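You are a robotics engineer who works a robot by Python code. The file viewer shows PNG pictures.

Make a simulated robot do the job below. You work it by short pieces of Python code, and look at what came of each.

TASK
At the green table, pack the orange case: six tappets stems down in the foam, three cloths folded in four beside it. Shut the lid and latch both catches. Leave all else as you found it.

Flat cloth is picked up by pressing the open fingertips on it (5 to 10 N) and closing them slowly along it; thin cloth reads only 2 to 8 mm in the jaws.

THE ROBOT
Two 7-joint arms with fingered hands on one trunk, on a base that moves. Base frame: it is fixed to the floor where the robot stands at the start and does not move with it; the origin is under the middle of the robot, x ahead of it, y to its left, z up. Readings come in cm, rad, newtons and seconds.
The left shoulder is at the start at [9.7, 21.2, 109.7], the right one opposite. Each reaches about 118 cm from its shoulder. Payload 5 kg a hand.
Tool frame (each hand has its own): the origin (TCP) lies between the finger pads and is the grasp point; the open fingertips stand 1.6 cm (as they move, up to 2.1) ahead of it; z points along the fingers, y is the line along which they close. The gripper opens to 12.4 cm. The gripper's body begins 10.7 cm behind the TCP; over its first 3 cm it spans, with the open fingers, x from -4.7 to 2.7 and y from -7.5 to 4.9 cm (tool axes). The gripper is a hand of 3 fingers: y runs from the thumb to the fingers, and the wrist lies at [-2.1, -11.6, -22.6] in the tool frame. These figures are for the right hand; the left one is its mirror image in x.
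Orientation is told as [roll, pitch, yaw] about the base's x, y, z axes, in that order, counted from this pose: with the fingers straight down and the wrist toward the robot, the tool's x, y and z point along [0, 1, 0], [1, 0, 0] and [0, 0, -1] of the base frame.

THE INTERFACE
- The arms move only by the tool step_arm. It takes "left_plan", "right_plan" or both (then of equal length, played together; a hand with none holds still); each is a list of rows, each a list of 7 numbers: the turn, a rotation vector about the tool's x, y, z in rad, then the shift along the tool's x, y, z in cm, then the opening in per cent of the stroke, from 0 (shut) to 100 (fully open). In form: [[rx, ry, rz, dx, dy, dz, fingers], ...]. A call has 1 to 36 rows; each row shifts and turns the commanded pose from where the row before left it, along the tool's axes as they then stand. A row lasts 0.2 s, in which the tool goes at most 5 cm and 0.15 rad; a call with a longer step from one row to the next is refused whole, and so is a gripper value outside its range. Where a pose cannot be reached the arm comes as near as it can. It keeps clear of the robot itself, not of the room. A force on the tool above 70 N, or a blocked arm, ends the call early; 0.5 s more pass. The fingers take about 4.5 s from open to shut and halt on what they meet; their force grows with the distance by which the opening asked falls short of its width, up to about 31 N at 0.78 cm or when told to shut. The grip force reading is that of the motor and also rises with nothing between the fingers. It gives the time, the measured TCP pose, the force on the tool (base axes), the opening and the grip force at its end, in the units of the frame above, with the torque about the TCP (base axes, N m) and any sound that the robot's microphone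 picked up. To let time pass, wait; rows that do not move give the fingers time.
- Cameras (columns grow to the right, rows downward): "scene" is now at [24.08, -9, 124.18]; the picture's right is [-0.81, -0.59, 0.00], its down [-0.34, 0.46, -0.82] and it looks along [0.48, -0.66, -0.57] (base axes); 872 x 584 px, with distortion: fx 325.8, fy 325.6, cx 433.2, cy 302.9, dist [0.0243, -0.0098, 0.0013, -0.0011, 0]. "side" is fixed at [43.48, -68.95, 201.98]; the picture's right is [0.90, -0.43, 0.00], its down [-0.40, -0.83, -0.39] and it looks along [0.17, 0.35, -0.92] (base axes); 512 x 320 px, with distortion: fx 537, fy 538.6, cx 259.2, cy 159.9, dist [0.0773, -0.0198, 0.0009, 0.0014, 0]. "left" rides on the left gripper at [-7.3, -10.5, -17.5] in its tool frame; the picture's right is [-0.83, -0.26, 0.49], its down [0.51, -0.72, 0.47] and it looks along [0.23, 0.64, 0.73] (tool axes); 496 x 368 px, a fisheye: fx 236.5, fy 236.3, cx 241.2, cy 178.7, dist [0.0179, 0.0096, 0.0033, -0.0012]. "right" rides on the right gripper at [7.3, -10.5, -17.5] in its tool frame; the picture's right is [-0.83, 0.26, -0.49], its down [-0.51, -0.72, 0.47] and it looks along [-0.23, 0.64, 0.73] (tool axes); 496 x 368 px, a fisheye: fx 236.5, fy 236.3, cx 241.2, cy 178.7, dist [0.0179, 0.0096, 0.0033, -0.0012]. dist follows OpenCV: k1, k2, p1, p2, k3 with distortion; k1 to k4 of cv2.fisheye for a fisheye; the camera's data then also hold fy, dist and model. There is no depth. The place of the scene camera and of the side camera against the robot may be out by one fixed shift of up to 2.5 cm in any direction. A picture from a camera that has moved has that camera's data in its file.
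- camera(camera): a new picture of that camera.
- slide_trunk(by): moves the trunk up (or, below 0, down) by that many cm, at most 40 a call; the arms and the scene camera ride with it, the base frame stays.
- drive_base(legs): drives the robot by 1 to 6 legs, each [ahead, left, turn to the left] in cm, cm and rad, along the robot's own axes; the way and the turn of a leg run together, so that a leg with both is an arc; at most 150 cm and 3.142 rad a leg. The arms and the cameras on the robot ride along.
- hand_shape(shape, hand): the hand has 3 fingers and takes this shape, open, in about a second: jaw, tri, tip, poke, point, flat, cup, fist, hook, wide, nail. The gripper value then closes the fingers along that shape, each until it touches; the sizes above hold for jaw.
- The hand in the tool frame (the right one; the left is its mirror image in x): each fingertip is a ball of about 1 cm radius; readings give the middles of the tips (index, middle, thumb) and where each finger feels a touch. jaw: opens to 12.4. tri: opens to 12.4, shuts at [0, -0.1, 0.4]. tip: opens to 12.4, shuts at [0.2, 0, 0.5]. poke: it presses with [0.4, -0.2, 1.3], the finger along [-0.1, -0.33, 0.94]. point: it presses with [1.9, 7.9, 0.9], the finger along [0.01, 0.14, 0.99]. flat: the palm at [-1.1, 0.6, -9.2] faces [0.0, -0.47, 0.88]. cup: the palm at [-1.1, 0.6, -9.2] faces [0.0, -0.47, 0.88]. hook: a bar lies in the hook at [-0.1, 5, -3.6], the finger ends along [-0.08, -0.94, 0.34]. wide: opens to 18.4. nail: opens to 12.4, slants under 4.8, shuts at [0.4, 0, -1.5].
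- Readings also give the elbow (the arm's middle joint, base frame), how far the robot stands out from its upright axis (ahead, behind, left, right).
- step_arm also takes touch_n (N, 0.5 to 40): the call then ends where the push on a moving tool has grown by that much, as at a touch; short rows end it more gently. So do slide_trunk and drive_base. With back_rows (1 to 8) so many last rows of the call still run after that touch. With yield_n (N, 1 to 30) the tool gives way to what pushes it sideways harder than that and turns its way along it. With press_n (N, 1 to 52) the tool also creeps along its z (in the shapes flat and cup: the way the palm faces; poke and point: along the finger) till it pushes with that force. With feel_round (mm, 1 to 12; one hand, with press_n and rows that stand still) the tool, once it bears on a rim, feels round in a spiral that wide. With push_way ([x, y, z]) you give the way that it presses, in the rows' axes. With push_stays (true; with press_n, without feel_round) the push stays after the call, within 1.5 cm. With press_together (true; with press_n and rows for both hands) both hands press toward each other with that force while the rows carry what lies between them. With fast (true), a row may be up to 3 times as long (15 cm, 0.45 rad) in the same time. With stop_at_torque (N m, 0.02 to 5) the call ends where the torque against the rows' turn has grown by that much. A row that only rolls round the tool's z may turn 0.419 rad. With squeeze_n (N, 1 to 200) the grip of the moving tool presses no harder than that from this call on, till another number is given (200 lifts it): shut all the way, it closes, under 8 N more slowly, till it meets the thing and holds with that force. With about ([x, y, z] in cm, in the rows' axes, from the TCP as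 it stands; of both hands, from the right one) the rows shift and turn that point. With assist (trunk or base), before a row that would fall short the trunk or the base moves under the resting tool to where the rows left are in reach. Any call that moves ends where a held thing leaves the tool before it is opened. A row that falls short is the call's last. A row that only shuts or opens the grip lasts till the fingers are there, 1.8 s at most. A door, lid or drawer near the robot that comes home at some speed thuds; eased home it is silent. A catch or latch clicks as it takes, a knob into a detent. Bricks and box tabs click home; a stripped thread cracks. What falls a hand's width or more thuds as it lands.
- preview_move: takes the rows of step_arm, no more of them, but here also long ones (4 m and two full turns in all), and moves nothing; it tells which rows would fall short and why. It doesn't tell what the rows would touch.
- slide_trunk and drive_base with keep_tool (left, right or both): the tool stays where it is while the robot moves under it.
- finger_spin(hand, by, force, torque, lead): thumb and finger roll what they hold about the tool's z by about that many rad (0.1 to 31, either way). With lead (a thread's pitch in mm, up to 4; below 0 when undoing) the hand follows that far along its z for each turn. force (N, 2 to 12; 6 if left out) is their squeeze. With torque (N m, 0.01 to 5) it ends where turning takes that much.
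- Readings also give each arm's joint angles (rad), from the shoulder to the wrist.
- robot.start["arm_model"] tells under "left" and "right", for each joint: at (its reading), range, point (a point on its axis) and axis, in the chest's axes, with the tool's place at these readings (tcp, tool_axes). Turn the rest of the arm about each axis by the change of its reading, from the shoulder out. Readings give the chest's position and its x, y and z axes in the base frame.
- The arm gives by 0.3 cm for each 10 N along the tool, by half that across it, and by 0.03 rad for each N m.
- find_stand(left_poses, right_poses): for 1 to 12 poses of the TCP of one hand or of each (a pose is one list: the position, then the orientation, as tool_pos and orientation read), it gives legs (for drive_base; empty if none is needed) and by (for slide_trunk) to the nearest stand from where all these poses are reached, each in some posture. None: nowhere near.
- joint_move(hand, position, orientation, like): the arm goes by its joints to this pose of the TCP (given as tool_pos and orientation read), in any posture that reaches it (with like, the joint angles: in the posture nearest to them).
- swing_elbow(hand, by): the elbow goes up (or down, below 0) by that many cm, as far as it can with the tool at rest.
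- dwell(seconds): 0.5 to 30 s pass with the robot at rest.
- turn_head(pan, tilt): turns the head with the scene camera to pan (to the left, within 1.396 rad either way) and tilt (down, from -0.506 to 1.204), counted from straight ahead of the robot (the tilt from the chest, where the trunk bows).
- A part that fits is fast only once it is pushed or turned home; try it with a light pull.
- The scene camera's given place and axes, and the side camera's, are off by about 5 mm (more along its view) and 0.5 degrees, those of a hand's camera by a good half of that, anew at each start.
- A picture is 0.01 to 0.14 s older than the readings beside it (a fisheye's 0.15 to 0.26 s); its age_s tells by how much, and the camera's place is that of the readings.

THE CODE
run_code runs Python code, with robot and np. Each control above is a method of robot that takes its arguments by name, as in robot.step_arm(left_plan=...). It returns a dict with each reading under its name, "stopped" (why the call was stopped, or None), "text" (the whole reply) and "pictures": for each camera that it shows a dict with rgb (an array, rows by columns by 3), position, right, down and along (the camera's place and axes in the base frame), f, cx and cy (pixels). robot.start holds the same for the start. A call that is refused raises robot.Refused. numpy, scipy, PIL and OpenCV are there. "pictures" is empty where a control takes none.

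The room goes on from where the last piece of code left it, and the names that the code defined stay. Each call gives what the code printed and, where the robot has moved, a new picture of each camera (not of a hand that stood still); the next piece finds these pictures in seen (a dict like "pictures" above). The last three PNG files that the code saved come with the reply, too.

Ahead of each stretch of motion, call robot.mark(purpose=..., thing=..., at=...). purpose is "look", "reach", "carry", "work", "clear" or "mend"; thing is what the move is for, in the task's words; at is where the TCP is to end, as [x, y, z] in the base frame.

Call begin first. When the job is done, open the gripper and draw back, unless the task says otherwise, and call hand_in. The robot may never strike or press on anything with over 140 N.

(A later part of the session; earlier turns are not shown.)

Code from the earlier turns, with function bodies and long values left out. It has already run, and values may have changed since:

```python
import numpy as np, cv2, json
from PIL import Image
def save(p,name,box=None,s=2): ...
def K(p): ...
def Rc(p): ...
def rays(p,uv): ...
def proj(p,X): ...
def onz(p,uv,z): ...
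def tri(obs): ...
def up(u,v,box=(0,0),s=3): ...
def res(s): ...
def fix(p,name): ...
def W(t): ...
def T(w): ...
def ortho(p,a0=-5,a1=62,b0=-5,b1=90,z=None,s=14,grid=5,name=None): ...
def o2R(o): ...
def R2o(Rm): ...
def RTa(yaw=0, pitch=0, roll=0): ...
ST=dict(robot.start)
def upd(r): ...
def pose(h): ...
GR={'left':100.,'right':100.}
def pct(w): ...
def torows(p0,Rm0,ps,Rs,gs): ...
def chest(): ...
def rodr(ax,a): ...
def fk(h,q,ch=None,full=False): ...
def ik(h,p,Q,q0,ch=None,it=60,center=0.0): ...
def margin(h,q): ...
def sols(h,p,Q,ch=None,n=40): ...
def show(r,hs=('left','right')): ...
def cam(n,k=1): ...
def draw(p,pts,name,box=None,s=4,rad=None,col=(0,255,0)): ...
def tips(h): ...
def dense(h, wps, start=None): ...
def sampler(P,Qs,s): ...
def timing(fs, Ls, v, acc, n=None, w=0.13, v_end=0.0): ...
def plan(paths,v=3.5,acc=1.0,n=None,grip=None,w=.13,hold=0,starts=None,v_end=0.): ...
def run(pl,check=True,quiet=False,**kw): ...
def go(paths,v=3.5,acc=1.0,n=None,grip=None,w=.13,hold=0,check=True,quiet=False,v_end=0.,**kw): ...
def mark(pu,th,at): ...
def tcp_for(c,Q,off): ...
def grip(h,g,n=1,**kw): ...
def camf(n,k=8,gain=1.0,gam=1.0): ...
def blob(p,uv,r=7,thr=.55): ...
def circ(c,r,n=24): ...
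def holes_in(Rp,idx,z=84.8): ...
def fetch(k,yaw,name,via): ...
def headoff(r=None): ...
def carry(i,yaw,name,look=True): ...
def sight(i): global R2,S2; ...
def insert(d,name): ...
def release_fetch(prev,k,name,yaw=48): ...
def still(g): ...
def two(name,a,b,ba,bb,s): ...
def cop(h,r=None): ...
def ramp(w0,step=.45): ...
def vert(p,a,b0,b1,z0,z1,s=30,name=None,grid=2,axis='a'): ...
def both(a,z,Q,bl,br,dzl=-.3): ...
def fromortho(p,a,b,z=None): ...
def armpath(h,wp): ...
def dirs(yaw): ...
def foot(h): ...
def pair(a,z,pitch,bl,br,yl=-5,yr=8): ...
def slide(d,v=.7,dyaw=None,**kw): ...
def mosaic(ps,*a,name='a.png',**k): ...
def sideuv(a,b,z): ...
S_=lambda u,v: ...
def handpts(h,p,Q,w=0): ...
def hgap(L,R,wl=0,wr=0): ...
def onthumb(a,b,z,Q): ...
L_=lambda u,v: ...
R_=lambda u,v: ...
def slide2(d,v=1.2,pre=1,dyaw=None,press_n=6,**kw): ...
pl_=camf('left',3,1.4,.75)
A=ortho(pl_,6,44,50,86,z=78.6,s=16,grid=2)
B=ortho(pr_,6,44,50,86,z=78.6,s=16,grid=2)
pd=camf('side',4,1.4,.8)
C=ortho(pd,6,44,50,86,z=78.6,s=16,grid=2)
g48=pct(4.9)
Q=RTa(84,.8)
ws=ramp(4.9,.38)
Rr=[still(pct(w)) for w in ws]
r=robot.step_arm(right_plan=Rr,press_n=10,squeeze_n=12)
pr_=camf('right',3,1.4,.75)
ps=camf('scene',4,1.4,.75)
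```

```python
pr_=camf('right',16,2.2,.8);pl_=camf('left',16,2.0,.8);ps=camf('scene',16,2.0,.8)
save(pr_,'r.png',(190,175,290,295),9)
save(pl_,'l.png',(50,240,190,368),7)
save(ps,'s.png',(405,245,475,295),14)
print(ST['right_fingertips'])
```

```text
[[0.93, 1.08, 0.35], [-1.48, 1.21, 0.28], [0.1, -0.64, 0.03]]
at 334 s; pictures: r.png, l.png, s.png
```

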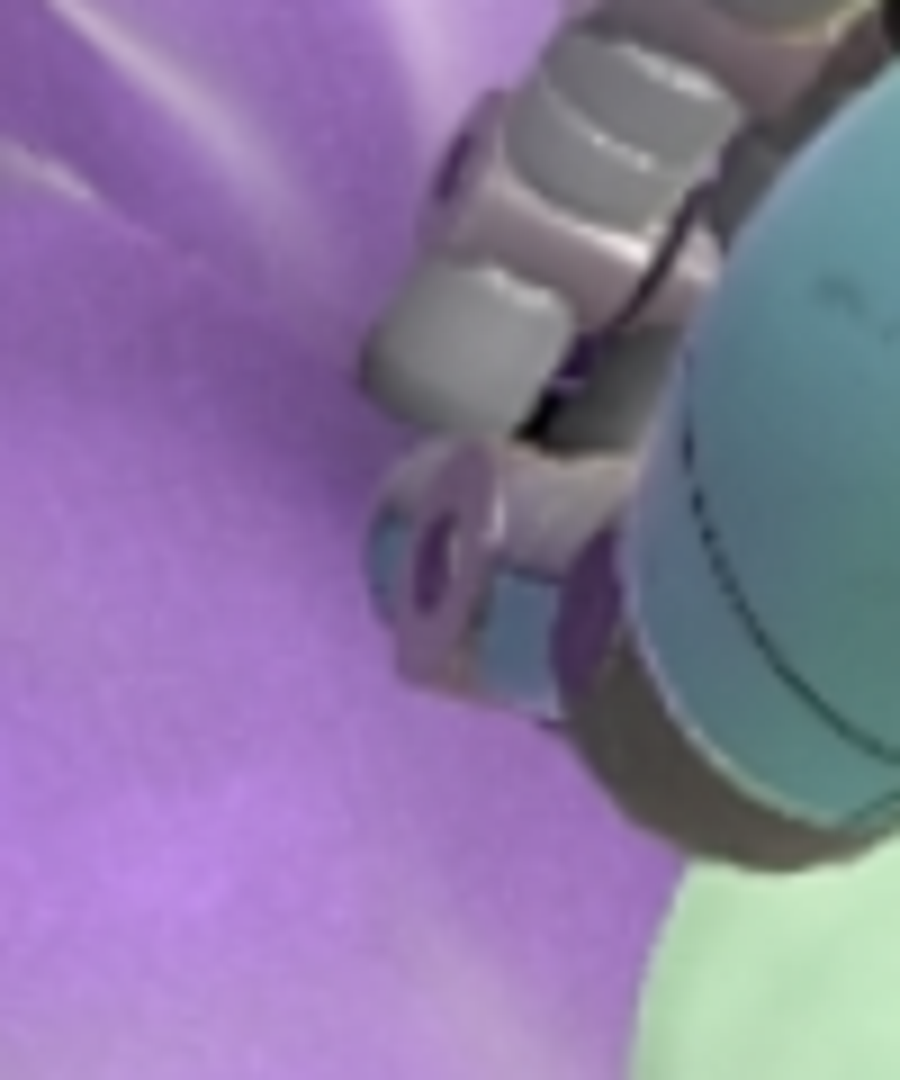

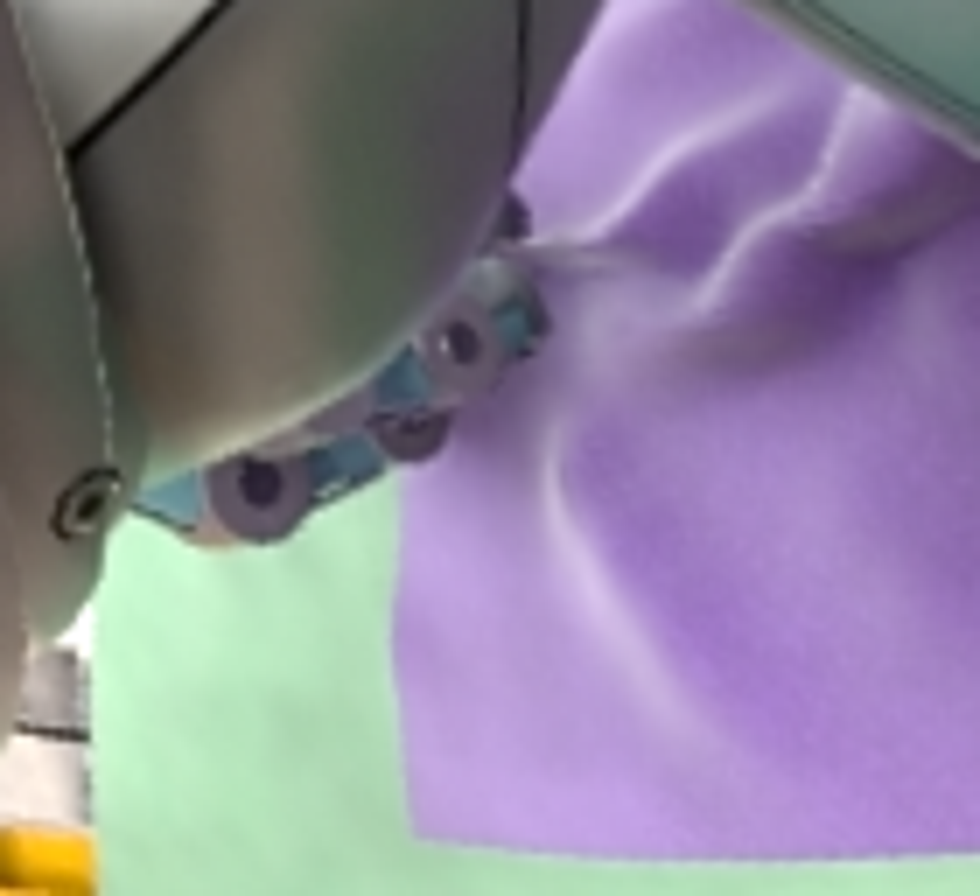

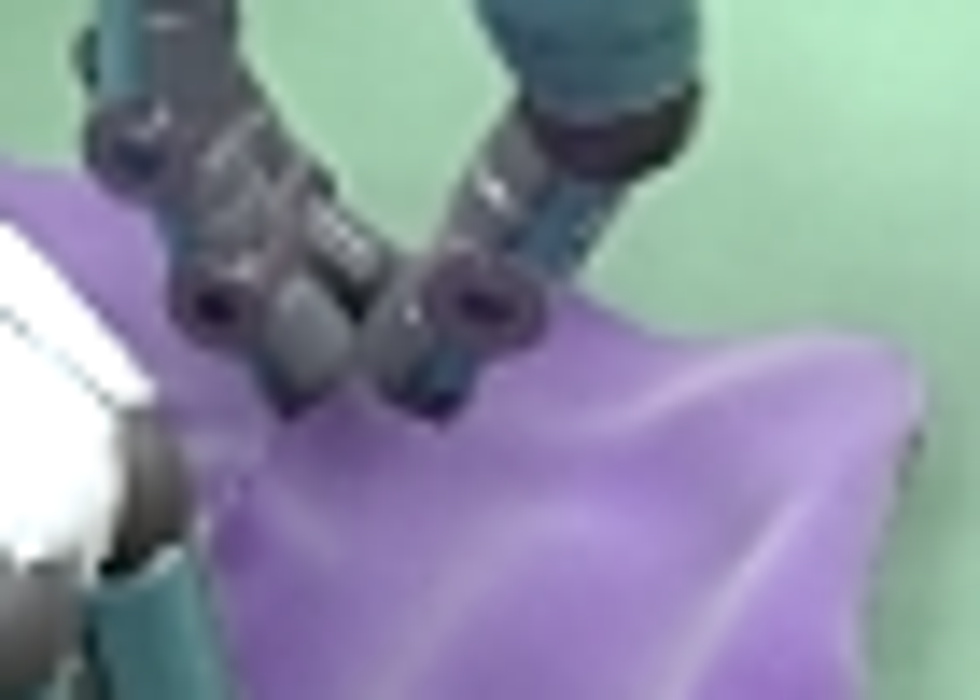

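```python
pd=camf('side',6,1.6,.8)
A=ortho(pl_,6,44,50,86,z=78.6,s=16,grid=2);B=ortho(pr_,6,44,50,86,z=78.6,s=16,grid=2);C=ortho(ps,6,44,50,86,z=78.6,s=16,grid=2);Image.fromarray(np.hstack([A,B,C])).save('h.png')
ortho(pr_,22,42,52,80,z=78.8,s=36,grid=2,name='o.png');
```

```text
at 334 s; pictures: h.png, o.png
```

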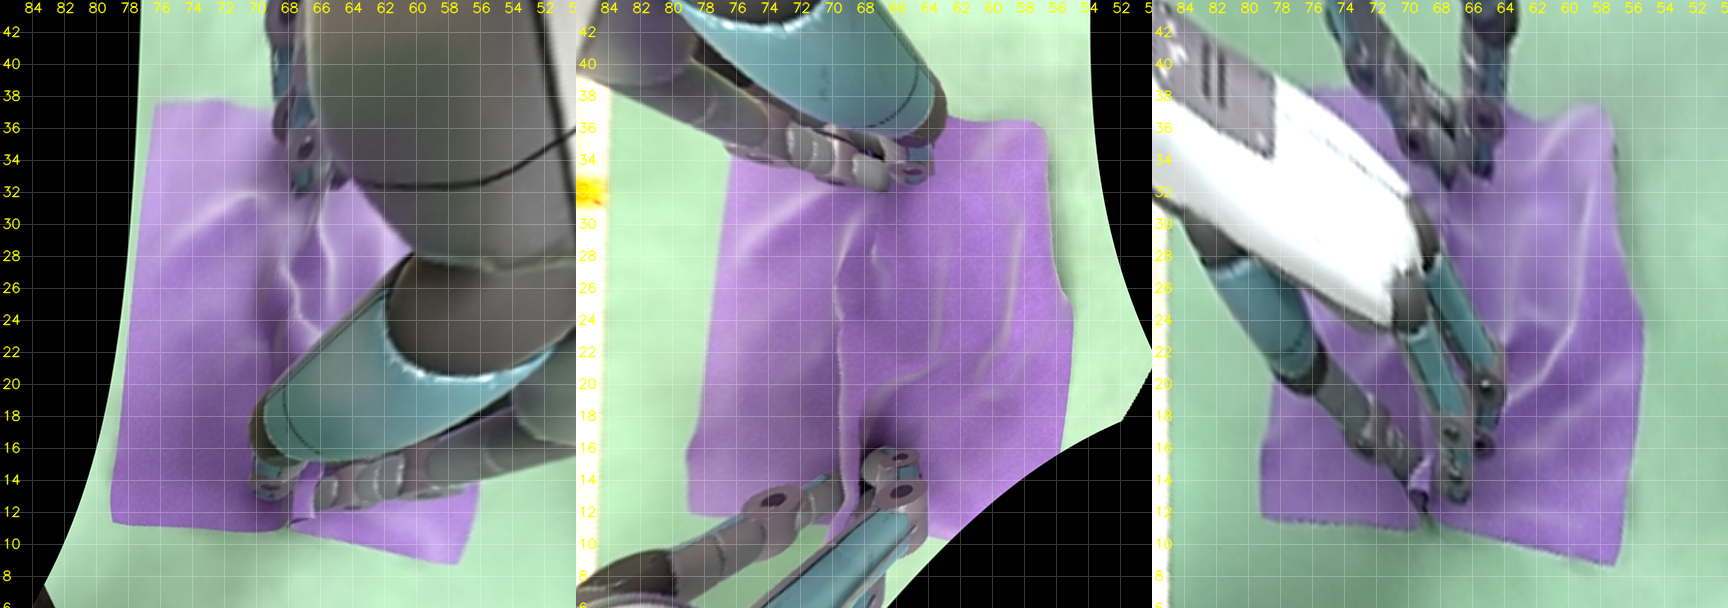

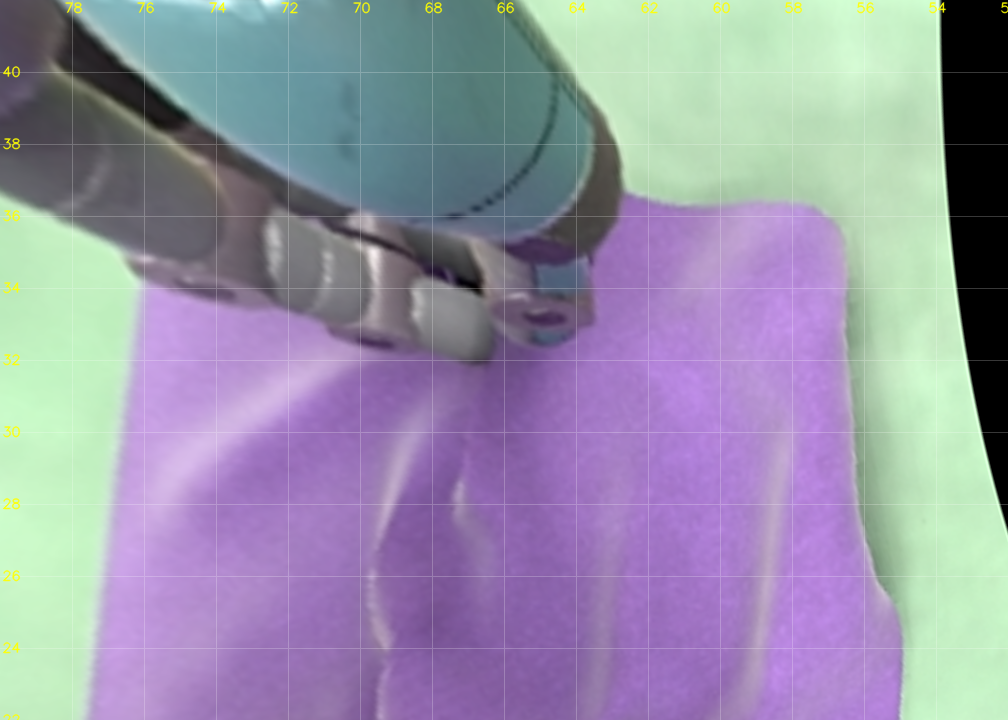

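```python
mark('mend','purple cloth: first fold',[32.2,64.1,79.7])
g50=pct(5.1);Q=RTa(84,.9)
r=go({'right':[([33.2,65.5,80.0],RTa(84,.9))]},n=2,grip={'right':pct(1.6)},quiet=True)
r=go({'right':[([33.0,65.2,81.4],Q),([32.4,64.3,81.6],Q),([32.2,64.1,81.0],Q),([32.2,64.1,80.15],Q)]},v=.9,acc=.5,n=8,grip={'right':g50})
r=robot.step_arm(right_plan=[still(g50)]*4,press_n=10);show(r,['right']);print(cop('right'),ST['right_fingertips'])
pr_=camf('right',6,1.9,.8);save(pr_,'r.png',(0,60,300,368),3)
pl_=camf('left',6,1.9,.8)
A=ortho(pl_,22,42,52,80,z=78.8,s=28,grid=2);B=ortho(pr_,22,42,52,80,z=78.8,s=28,grid=2);Image.fromarray(np.hstack([A,B])).save('h.png')
```

```text
rows 8
t 337.3 stopped: None
right T [32.26 64.04 79.73] z [ 0.    0.01 -1.  ] y [0.11 0.99 0.01] F [-0.88  0.28  1.3 ] open 5.17 grip 0.0 q [ 1.85  0.51 -1.12  1.24  1.49 -1.13 -0.48] elb [ 7.76 16.22 96.6 ]
   left_touch : [[-1.37, 1.33, 1.59], None, [-0.54, -1.68, 1.56]]
   right joints allow a turn about the tool's z of : [3.316, -1.222]
t 338.5 stopped: None
right T [32.24 64.08 79.74] z [ 0.  0. -1.] y [0.11 0.99 0.  ] F [-1.22 -0.18 10.7 ] open 5.04 grip 0.2 q [ 1.85  0.5  -1.12  1.24  1.48 -1.14 -0.47] elb [ 7.8  16.45 96.7 ]
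   left_mean force : [0.47, -0.1, 4.86]
   left_touch : [[-1.39, 1.27, 1.63], None, [-0.61, -1.67, 1.59]]
   right_mean force : [-1.12, -0.05, 8.23]
   right_touch : [[1.34, 3.75, 1.6], None, [0.47, -4.02, 1.65]]
   right joints allow a turn about the tool's z of : [3.316, -1.222]
(array([-0.87, -2.99]), array([  1.18,  -0.27, -10.7 ])) [[0.81, 3.51, 0.48], [-1.48, 3.48, 0.54], [0.03, -3.64, 0.45]]
at 339 s; pictures: scene, right, side, r.png, h.png
```

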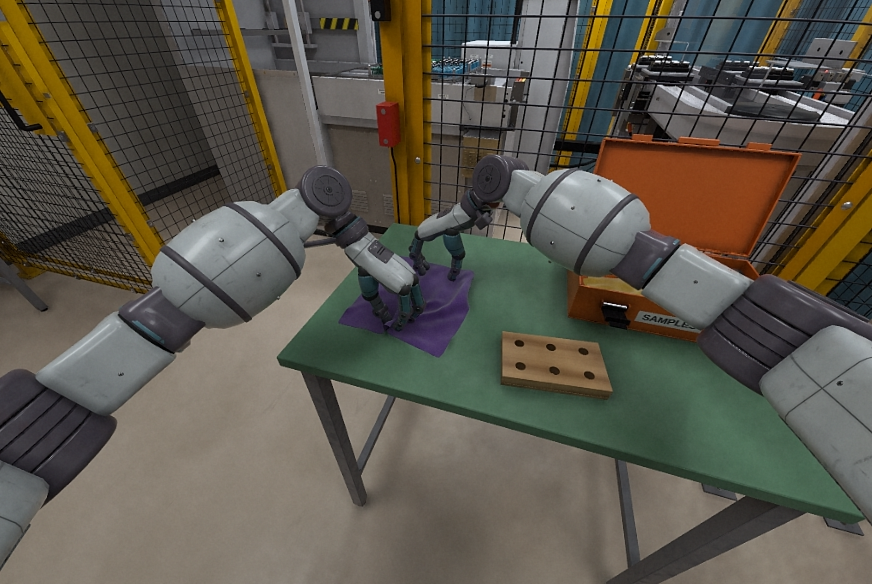

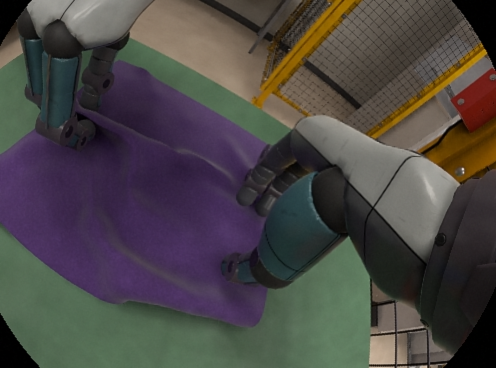

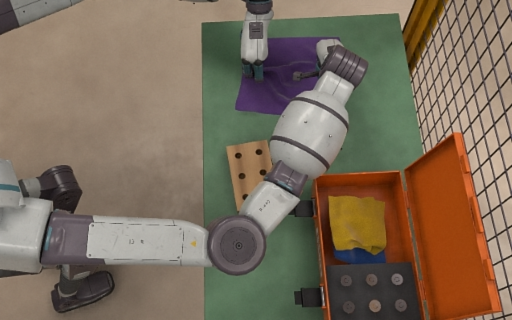

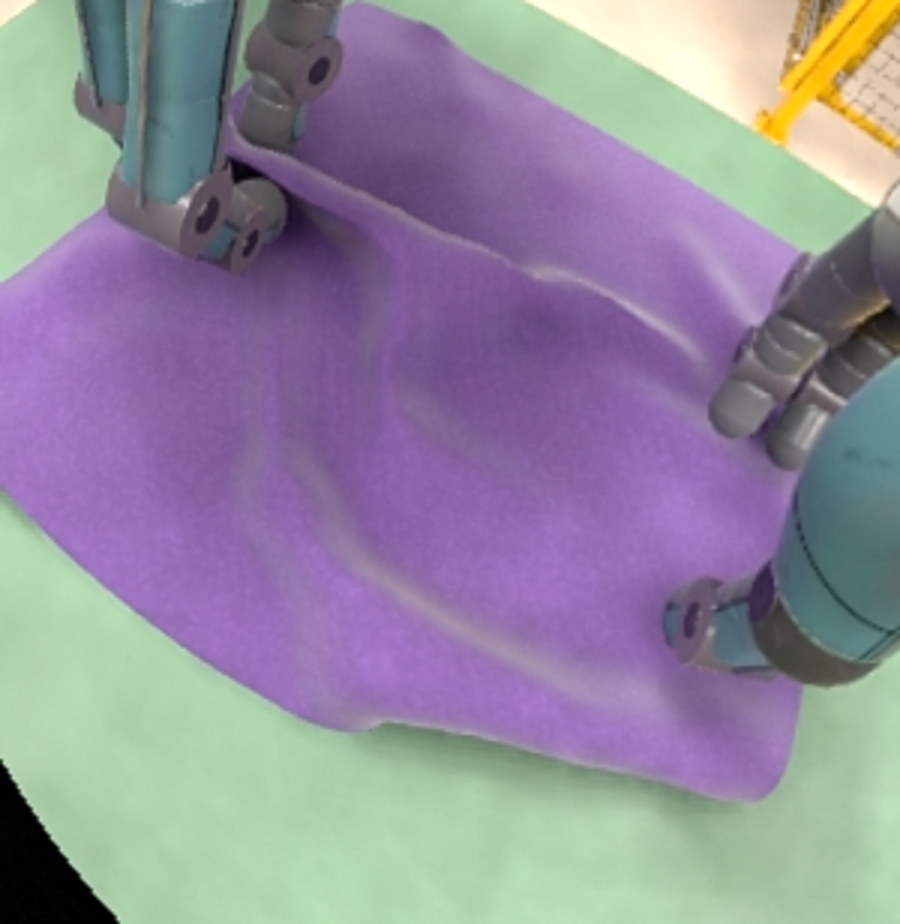

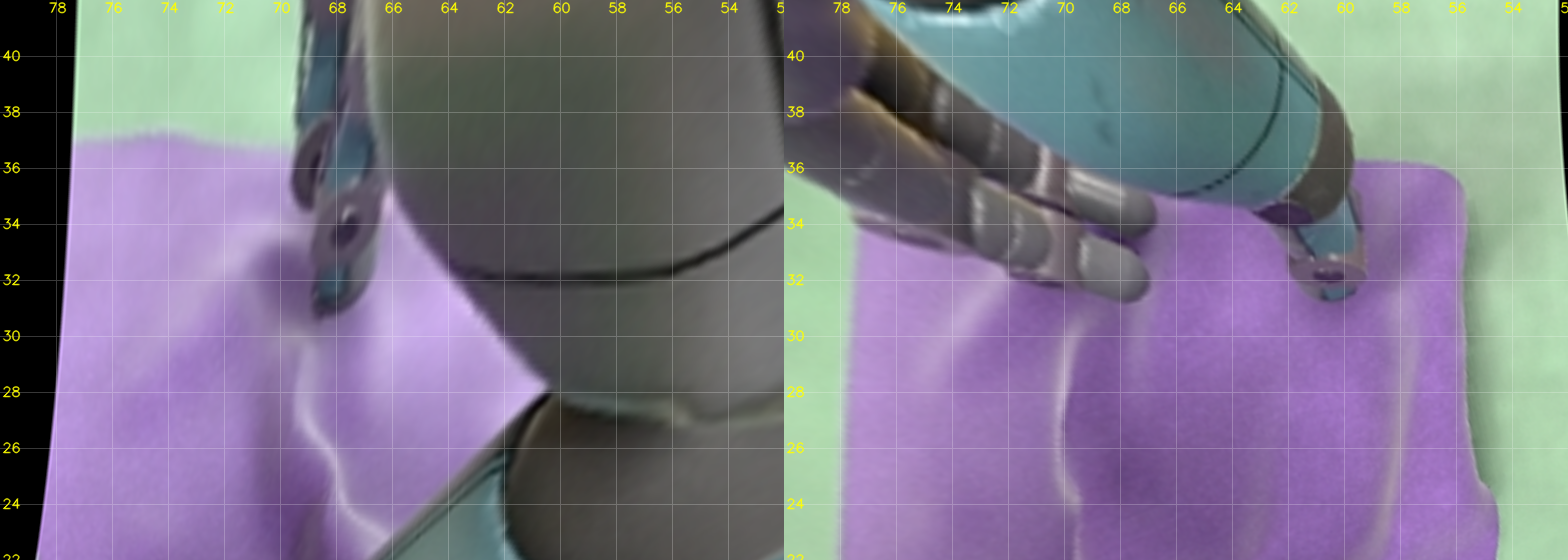

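```python
mark('work','purple cloth: first fold',[32.0,61.6,79.6])
ws=ramp(5.1,.42);Rr=[];w0=5.1
for i,w in enumerate(ws):
    d=(w0-w)/2 if w>0 else (.55 if w0>0 else 0)
    Rr.append([.003 if i<2 else 0,0,0,0,-d,0,pct(w)]);w0=w
print(np.sum(np.array(Rr)[:,4]))
r=robot.step_arm(right_plan=Rr,press_n=10,squeeze_n=12);GR['right']=0;show(r)
pr_=camf('right',4,1.9,.8);save(pr_,'r.png',(0,60,300,368),3)
ps=camf('scene',6,1.7,.75);save(ps,'s.png',(320,240,490,365),6)
```

```text
-2.4399999999999995
t 341.3 stopped: None
left T [13.93 67.9  79.48] z [ 0.   -0.02 -1.  ] y [-0.02 -1.    0.02] F [0.41 0.06 4.9 ] open 1.07 grip 0.6 q [ 1.72  0.47 -0.96  1.42  1.7  -1.59 -1.15] elb [-25.17  91.46  91.31]
right T [31.9  61.93 79.58] z [-0.    0.02 -1.  ] y [0.1  0.99 0.02] F [-0.2  3.6 11.2] open 1.07 grip 11.7 q [ 1.83  0.55 -1.11  1.28  1.49 -1.14 -0.48] elb [ 7.43 14.13 96.11]
   left_touch : [[-1.42, 1.28, 1.63], None, [-0.46, -1.66, 1.63]]
   right_touch : [[1.38, 1.21, 1.47], None, None]
   right joints allow a turn about the tool's z of : [3.491, -1.396]
at 341 s; pictures: scene, right, side, r.png, s.png
```

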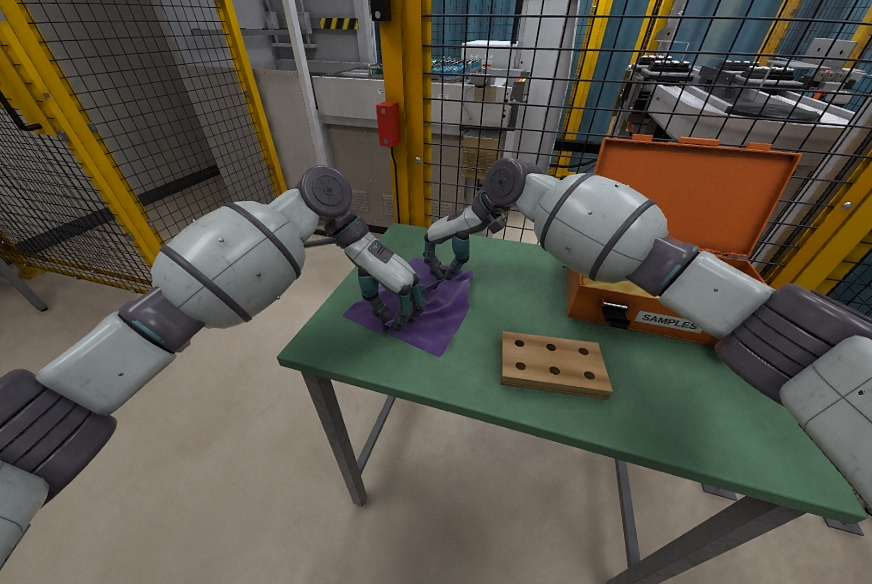

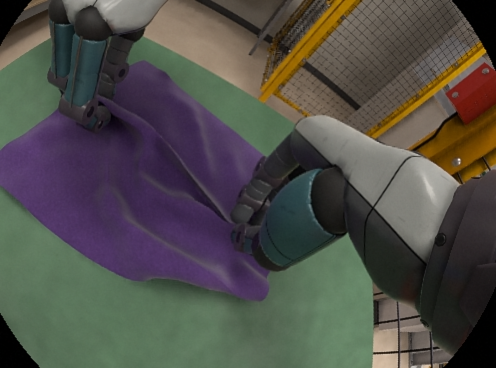

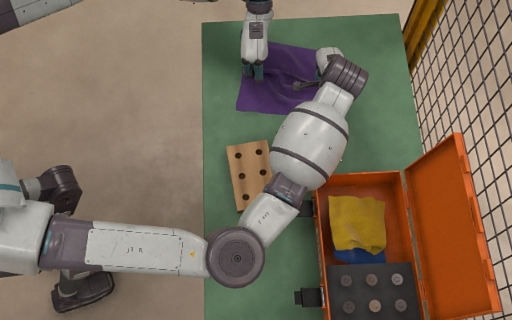

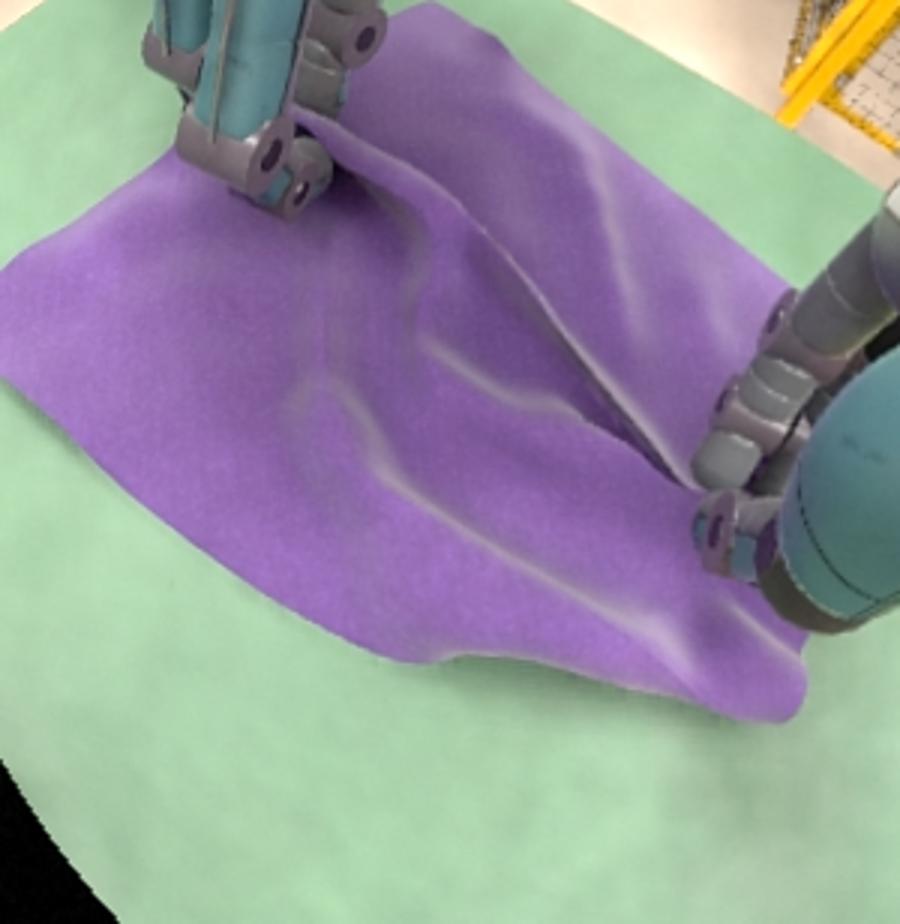

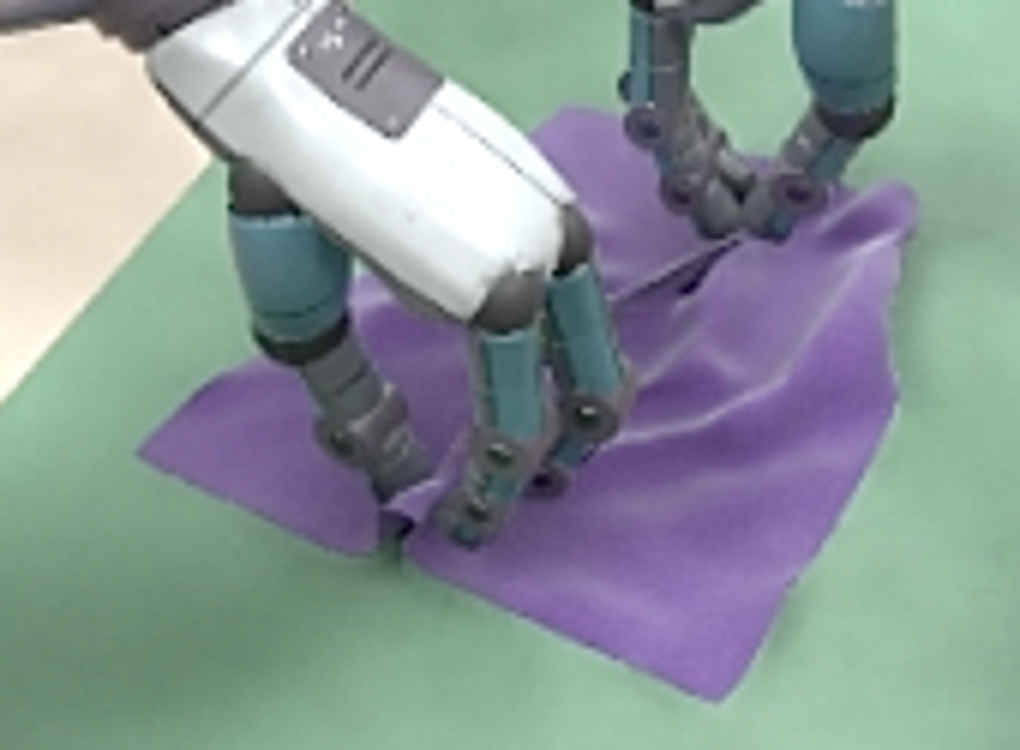

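```python
r=robot.step_arm(left_plan=[still(0)],right_plan=[still(0)],squeeze_n=12);show(r)
mark('work','purple cloth: first fold',[32.3,63,83.5])
r=go({'left':[([13.9,67.8,83.5],None)],'right':[([32.2,62.8,84],None)]},v=1.0,acc=.4,squeeze_n=12)
pr_=camf('right',4,1.9,.8);save(pr_,'r.png',(0,60,300,368),3)
ps=camf('scene',6,1.7,.75);save(ps,'s.png',(320,230,490,365),6)
```

```text
t 342.2 stopped: None
left T [13.91 67.96 79.45] z [ 0.   -0.01 -1.  ] y [-0.02 -1.    0.01] F [0.06 0.89 3.8 ] open 0.7 grip 11.8 q [ 1.72  0.48 -0.96  1.42  1.7  -1.59 -1.15] elb [-25.17  91.46  91.31]
right T [31.88 61.9  79.58] z [-0.    0.01 -1.  ] y [0.1  0.99 0.01] F [ 0.95  2.67 10.7 ] open 0.82 grip 11.6 q [ 1.83  0.55 -1.11  1.29  1.49 -1.14 -0.48] elb [ 7.43 14.13 96.11]
   left_mean force : [0.43, 0.82, 4.28]
   left_touch : [None, None, [-0.59, -1.2, 1.52]]
   right_mean force : [1.55, 2.51, 11.12]
   right_touch : [[1.45, 1.13, 1.55], None, [0.5, -0.85, 1.31]]
   left joints allow a turn about the tool's z of : [1.92, -3.84]
   right joints allow a turn about the tool's z of : [3.491, -1.396]
rows 7
t 344.2 stopped: None
left T [13.98 67.84 83.24] z [ 0.   -0.02 -1.  ] y [-0.02 -1.    0.02] F [ 0.39 -0.16 -0.4 ] open 0.35 grip 11.9 q [ 1.75  0.47 -0.94  1.43  1.72 -1.63 -1.11] elb [-24.5   91.62  92.79]
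right T [32.28 62.62 83.33] z [ 0.  0. -1.] y [0.1  0.99 0.  ] F [-0.84  0.19 -0.1 ] open 0.78 grip 11.9 q [ 1.88  0.53 -1.09  1.27  1.49 -1.19 -0.46] elb [ 8.06 15.26 97.9 ]
   left joints allow a turn about the tool's z of : [1.92, -3.84]
   right joints allow a turn about the tool's z of : [3.491, -1.222]
at 344 s; pictures: scene, right, left, side, r.png, s.png
```

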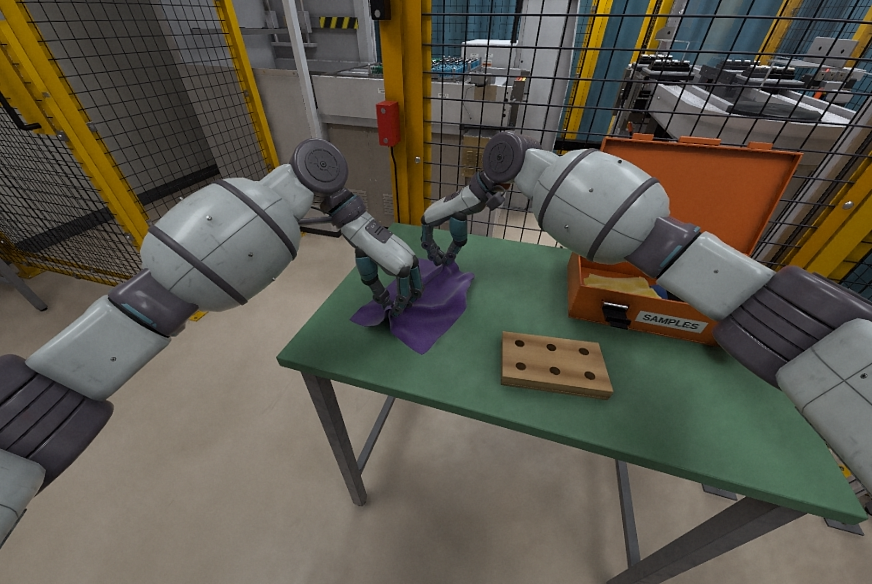

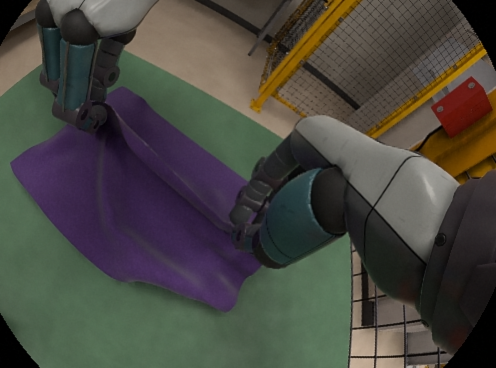

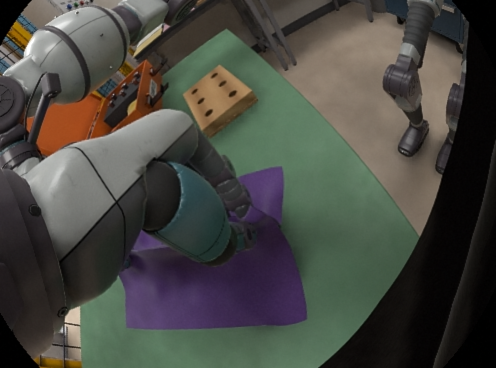

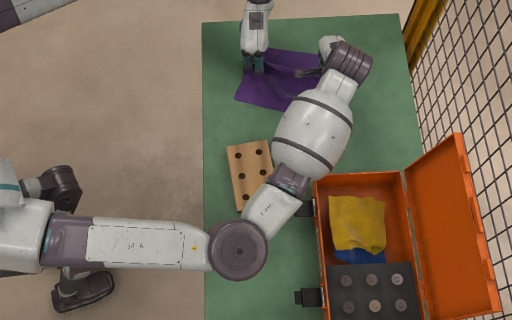

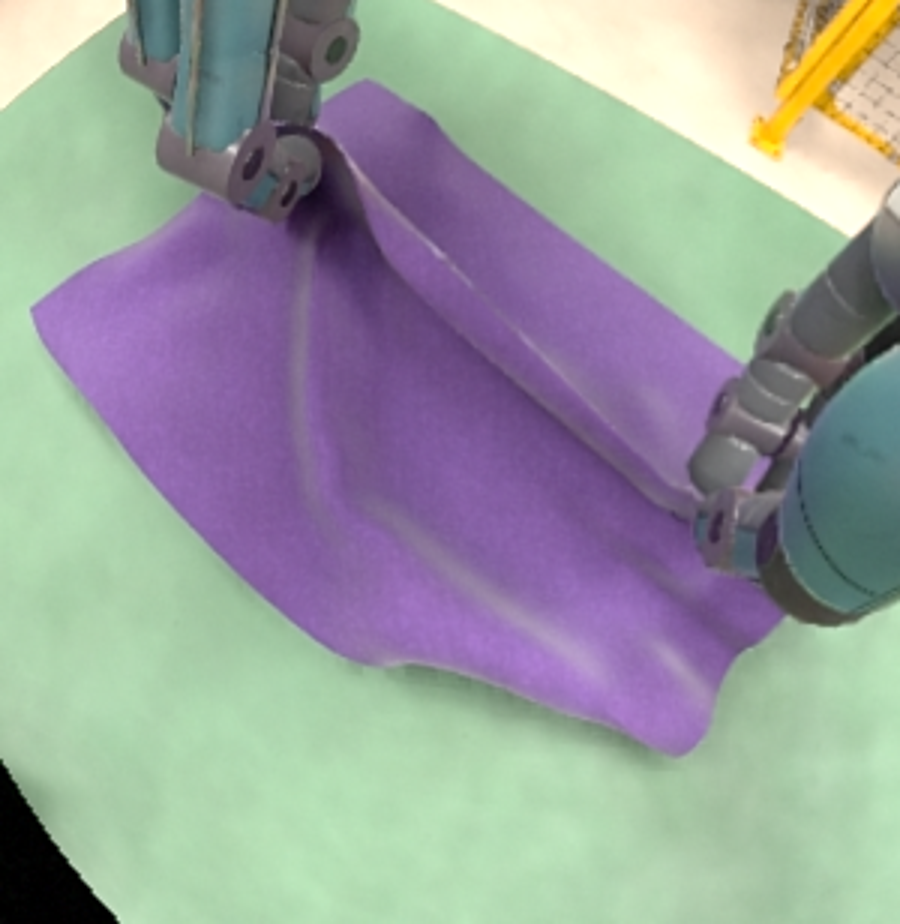

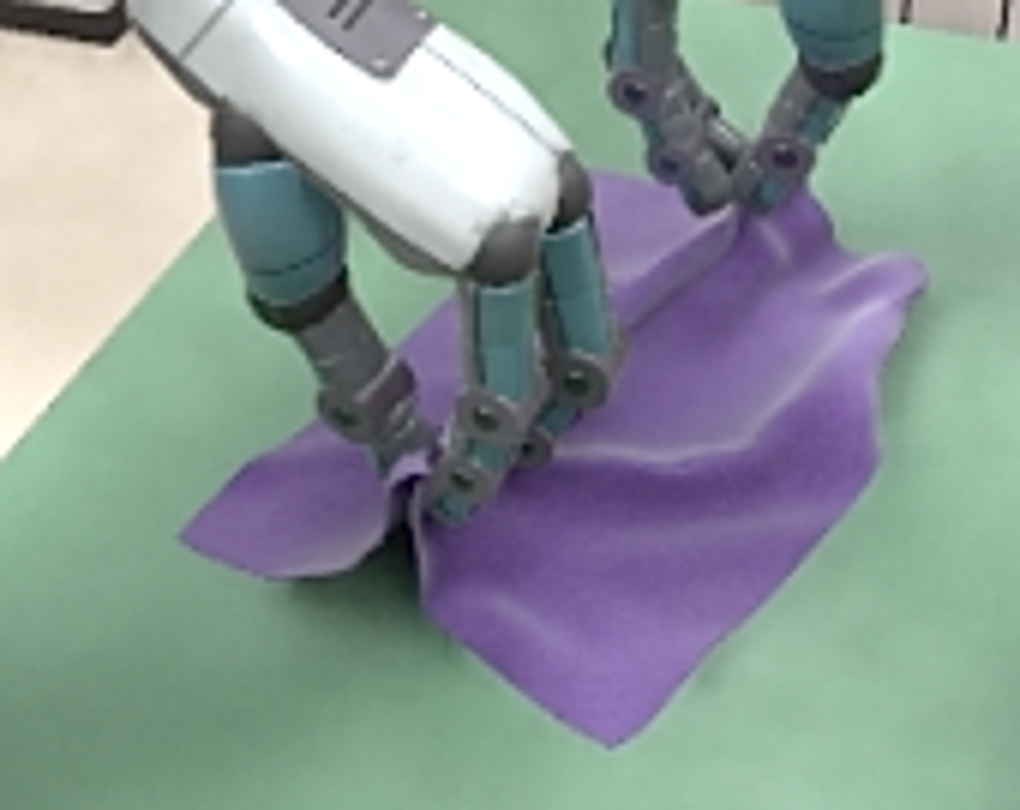

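```python
mark('work','purple cloth: first fold',[33,73,95.5])
r=go({'left':[([13.9,69.5,90],RTa(-91,.5)),([13.9,73,95.3],RTa(-90,0))],'right':[([32.9,67.5,90.2],RTa(87,1)),([33.0,73,95.5],RTa(90,2))]},v=2.0,acc=.5,squeeze_n=12)
pr_=camf('right',4,1.9,.8);save(pr_,'r.png',(0,60,300,368),3)
ps=camf('scene',6,1.7,.75);save(ps,'s.png',(320,180,490,335),6)
pl_=camf('left',4,1.9,.8);save(pl_,'l.png',(50,100,350,368),3)
```

```text
rows 12
t 347.2 stopped: None
left T [13.89 72.97 95.28] z [ 0. -0. -1.] y [ 0. -1.  0.] F [-0.2 -0.3 -0.7] open 0.25 grip 11.2 q [ 1.9   0.49 -0.88  1.37  1.8  -1.77 -1.06] elb [-23.28  93.2   99.3 ]
right T [33.06 72.94 95.42] z [-0.    0.03 -1.  ] y [0.   1.   0.03] F [-0.58  0.08 -0.6 ] open 0.78 grip 11.9 q [ 2.06  0.29 -1.05  0.97  1.55 -1.31 -0.58] elb [  8.84  27.19 105.32]
   left joints allow a turn about the tool's z of : [1.745, -4.363]
   right joints allow a turn about the tool's z of : [2.793, -0.524]
at 348 s; pictures: scene, right, left, side, r.png, s.png, l.png
```

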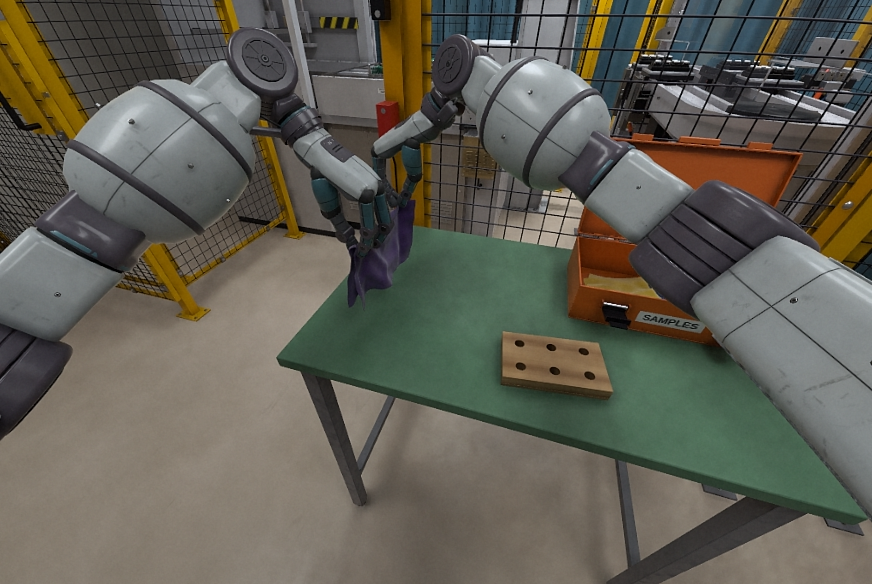

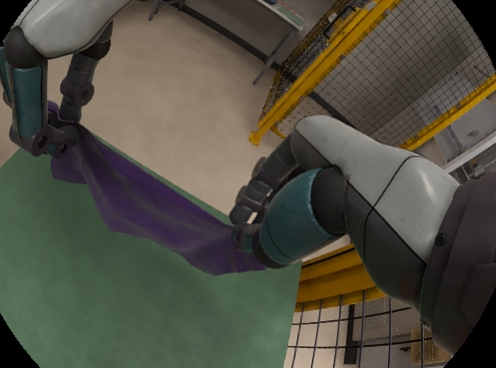

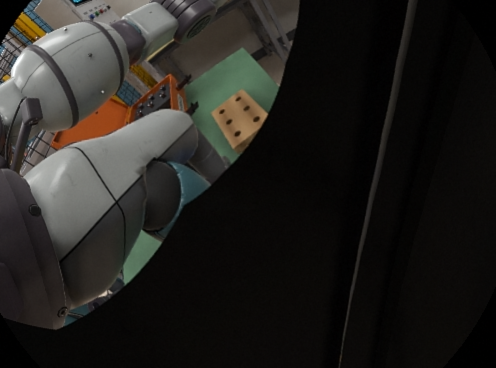

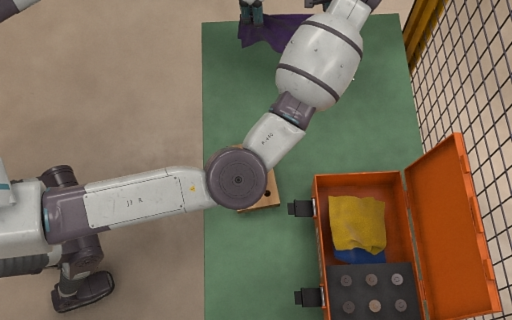

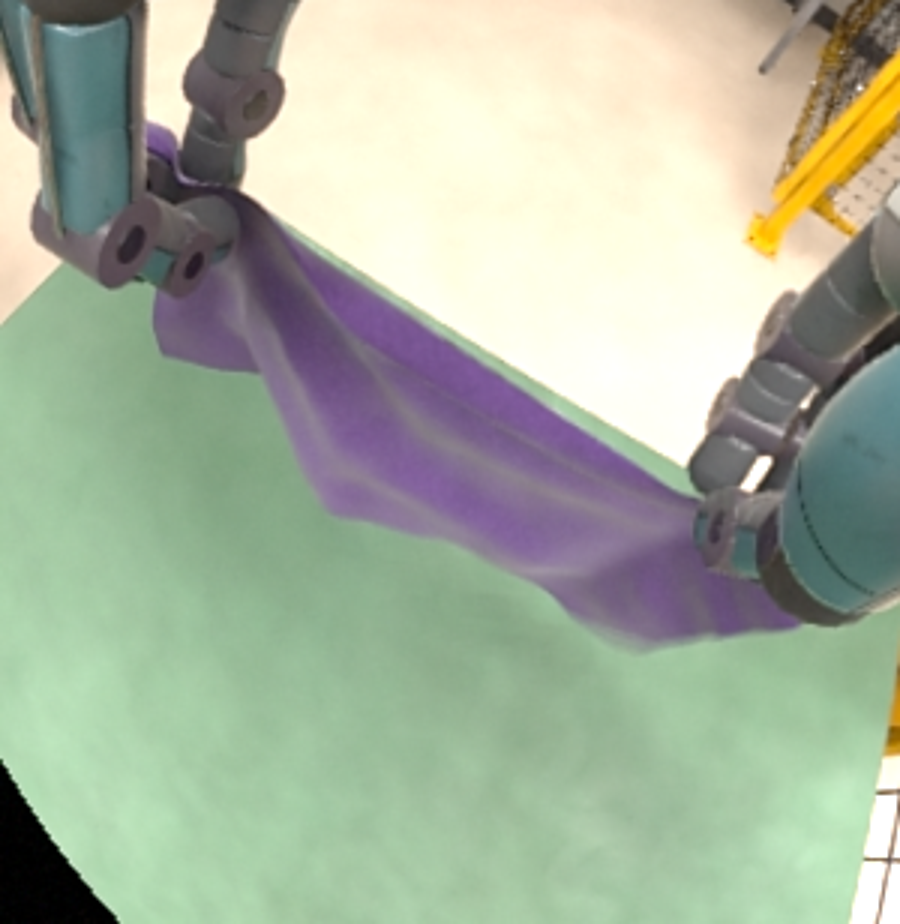

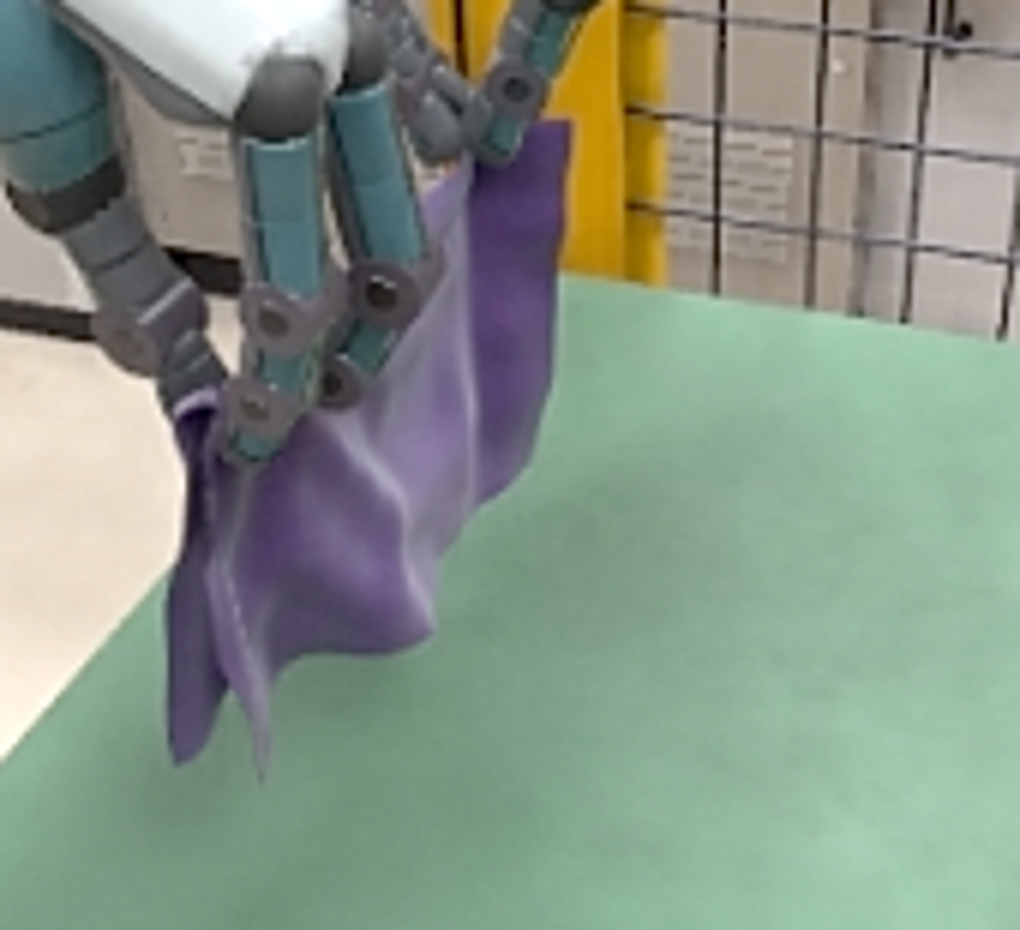

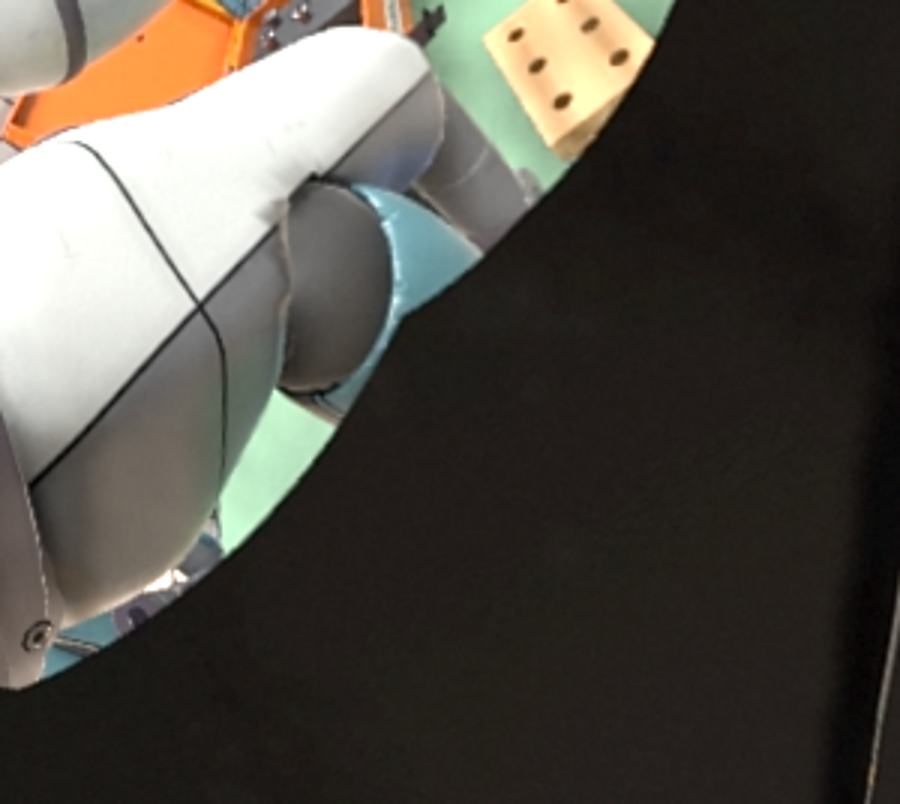

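```python
pd=camf('side',10,2.0,.8);save(pd,'d.png',(225,0,335,70),9)
ps=camf('scene',12,1.9,.75);pr_=camf('right',10,2.0,.8)
A=vert(pr_,72.5,8,42,76,100,24,axis='b');B=vert(ps,72,8,42,76,100,24,axis='b');Image.fromarray(np.hstack([A,B])).save('v.png')
save(ps,'s.png',(380,190,430,290),10)
```

```text
at 348 s; pictures: d.png, v.png, s.png
```

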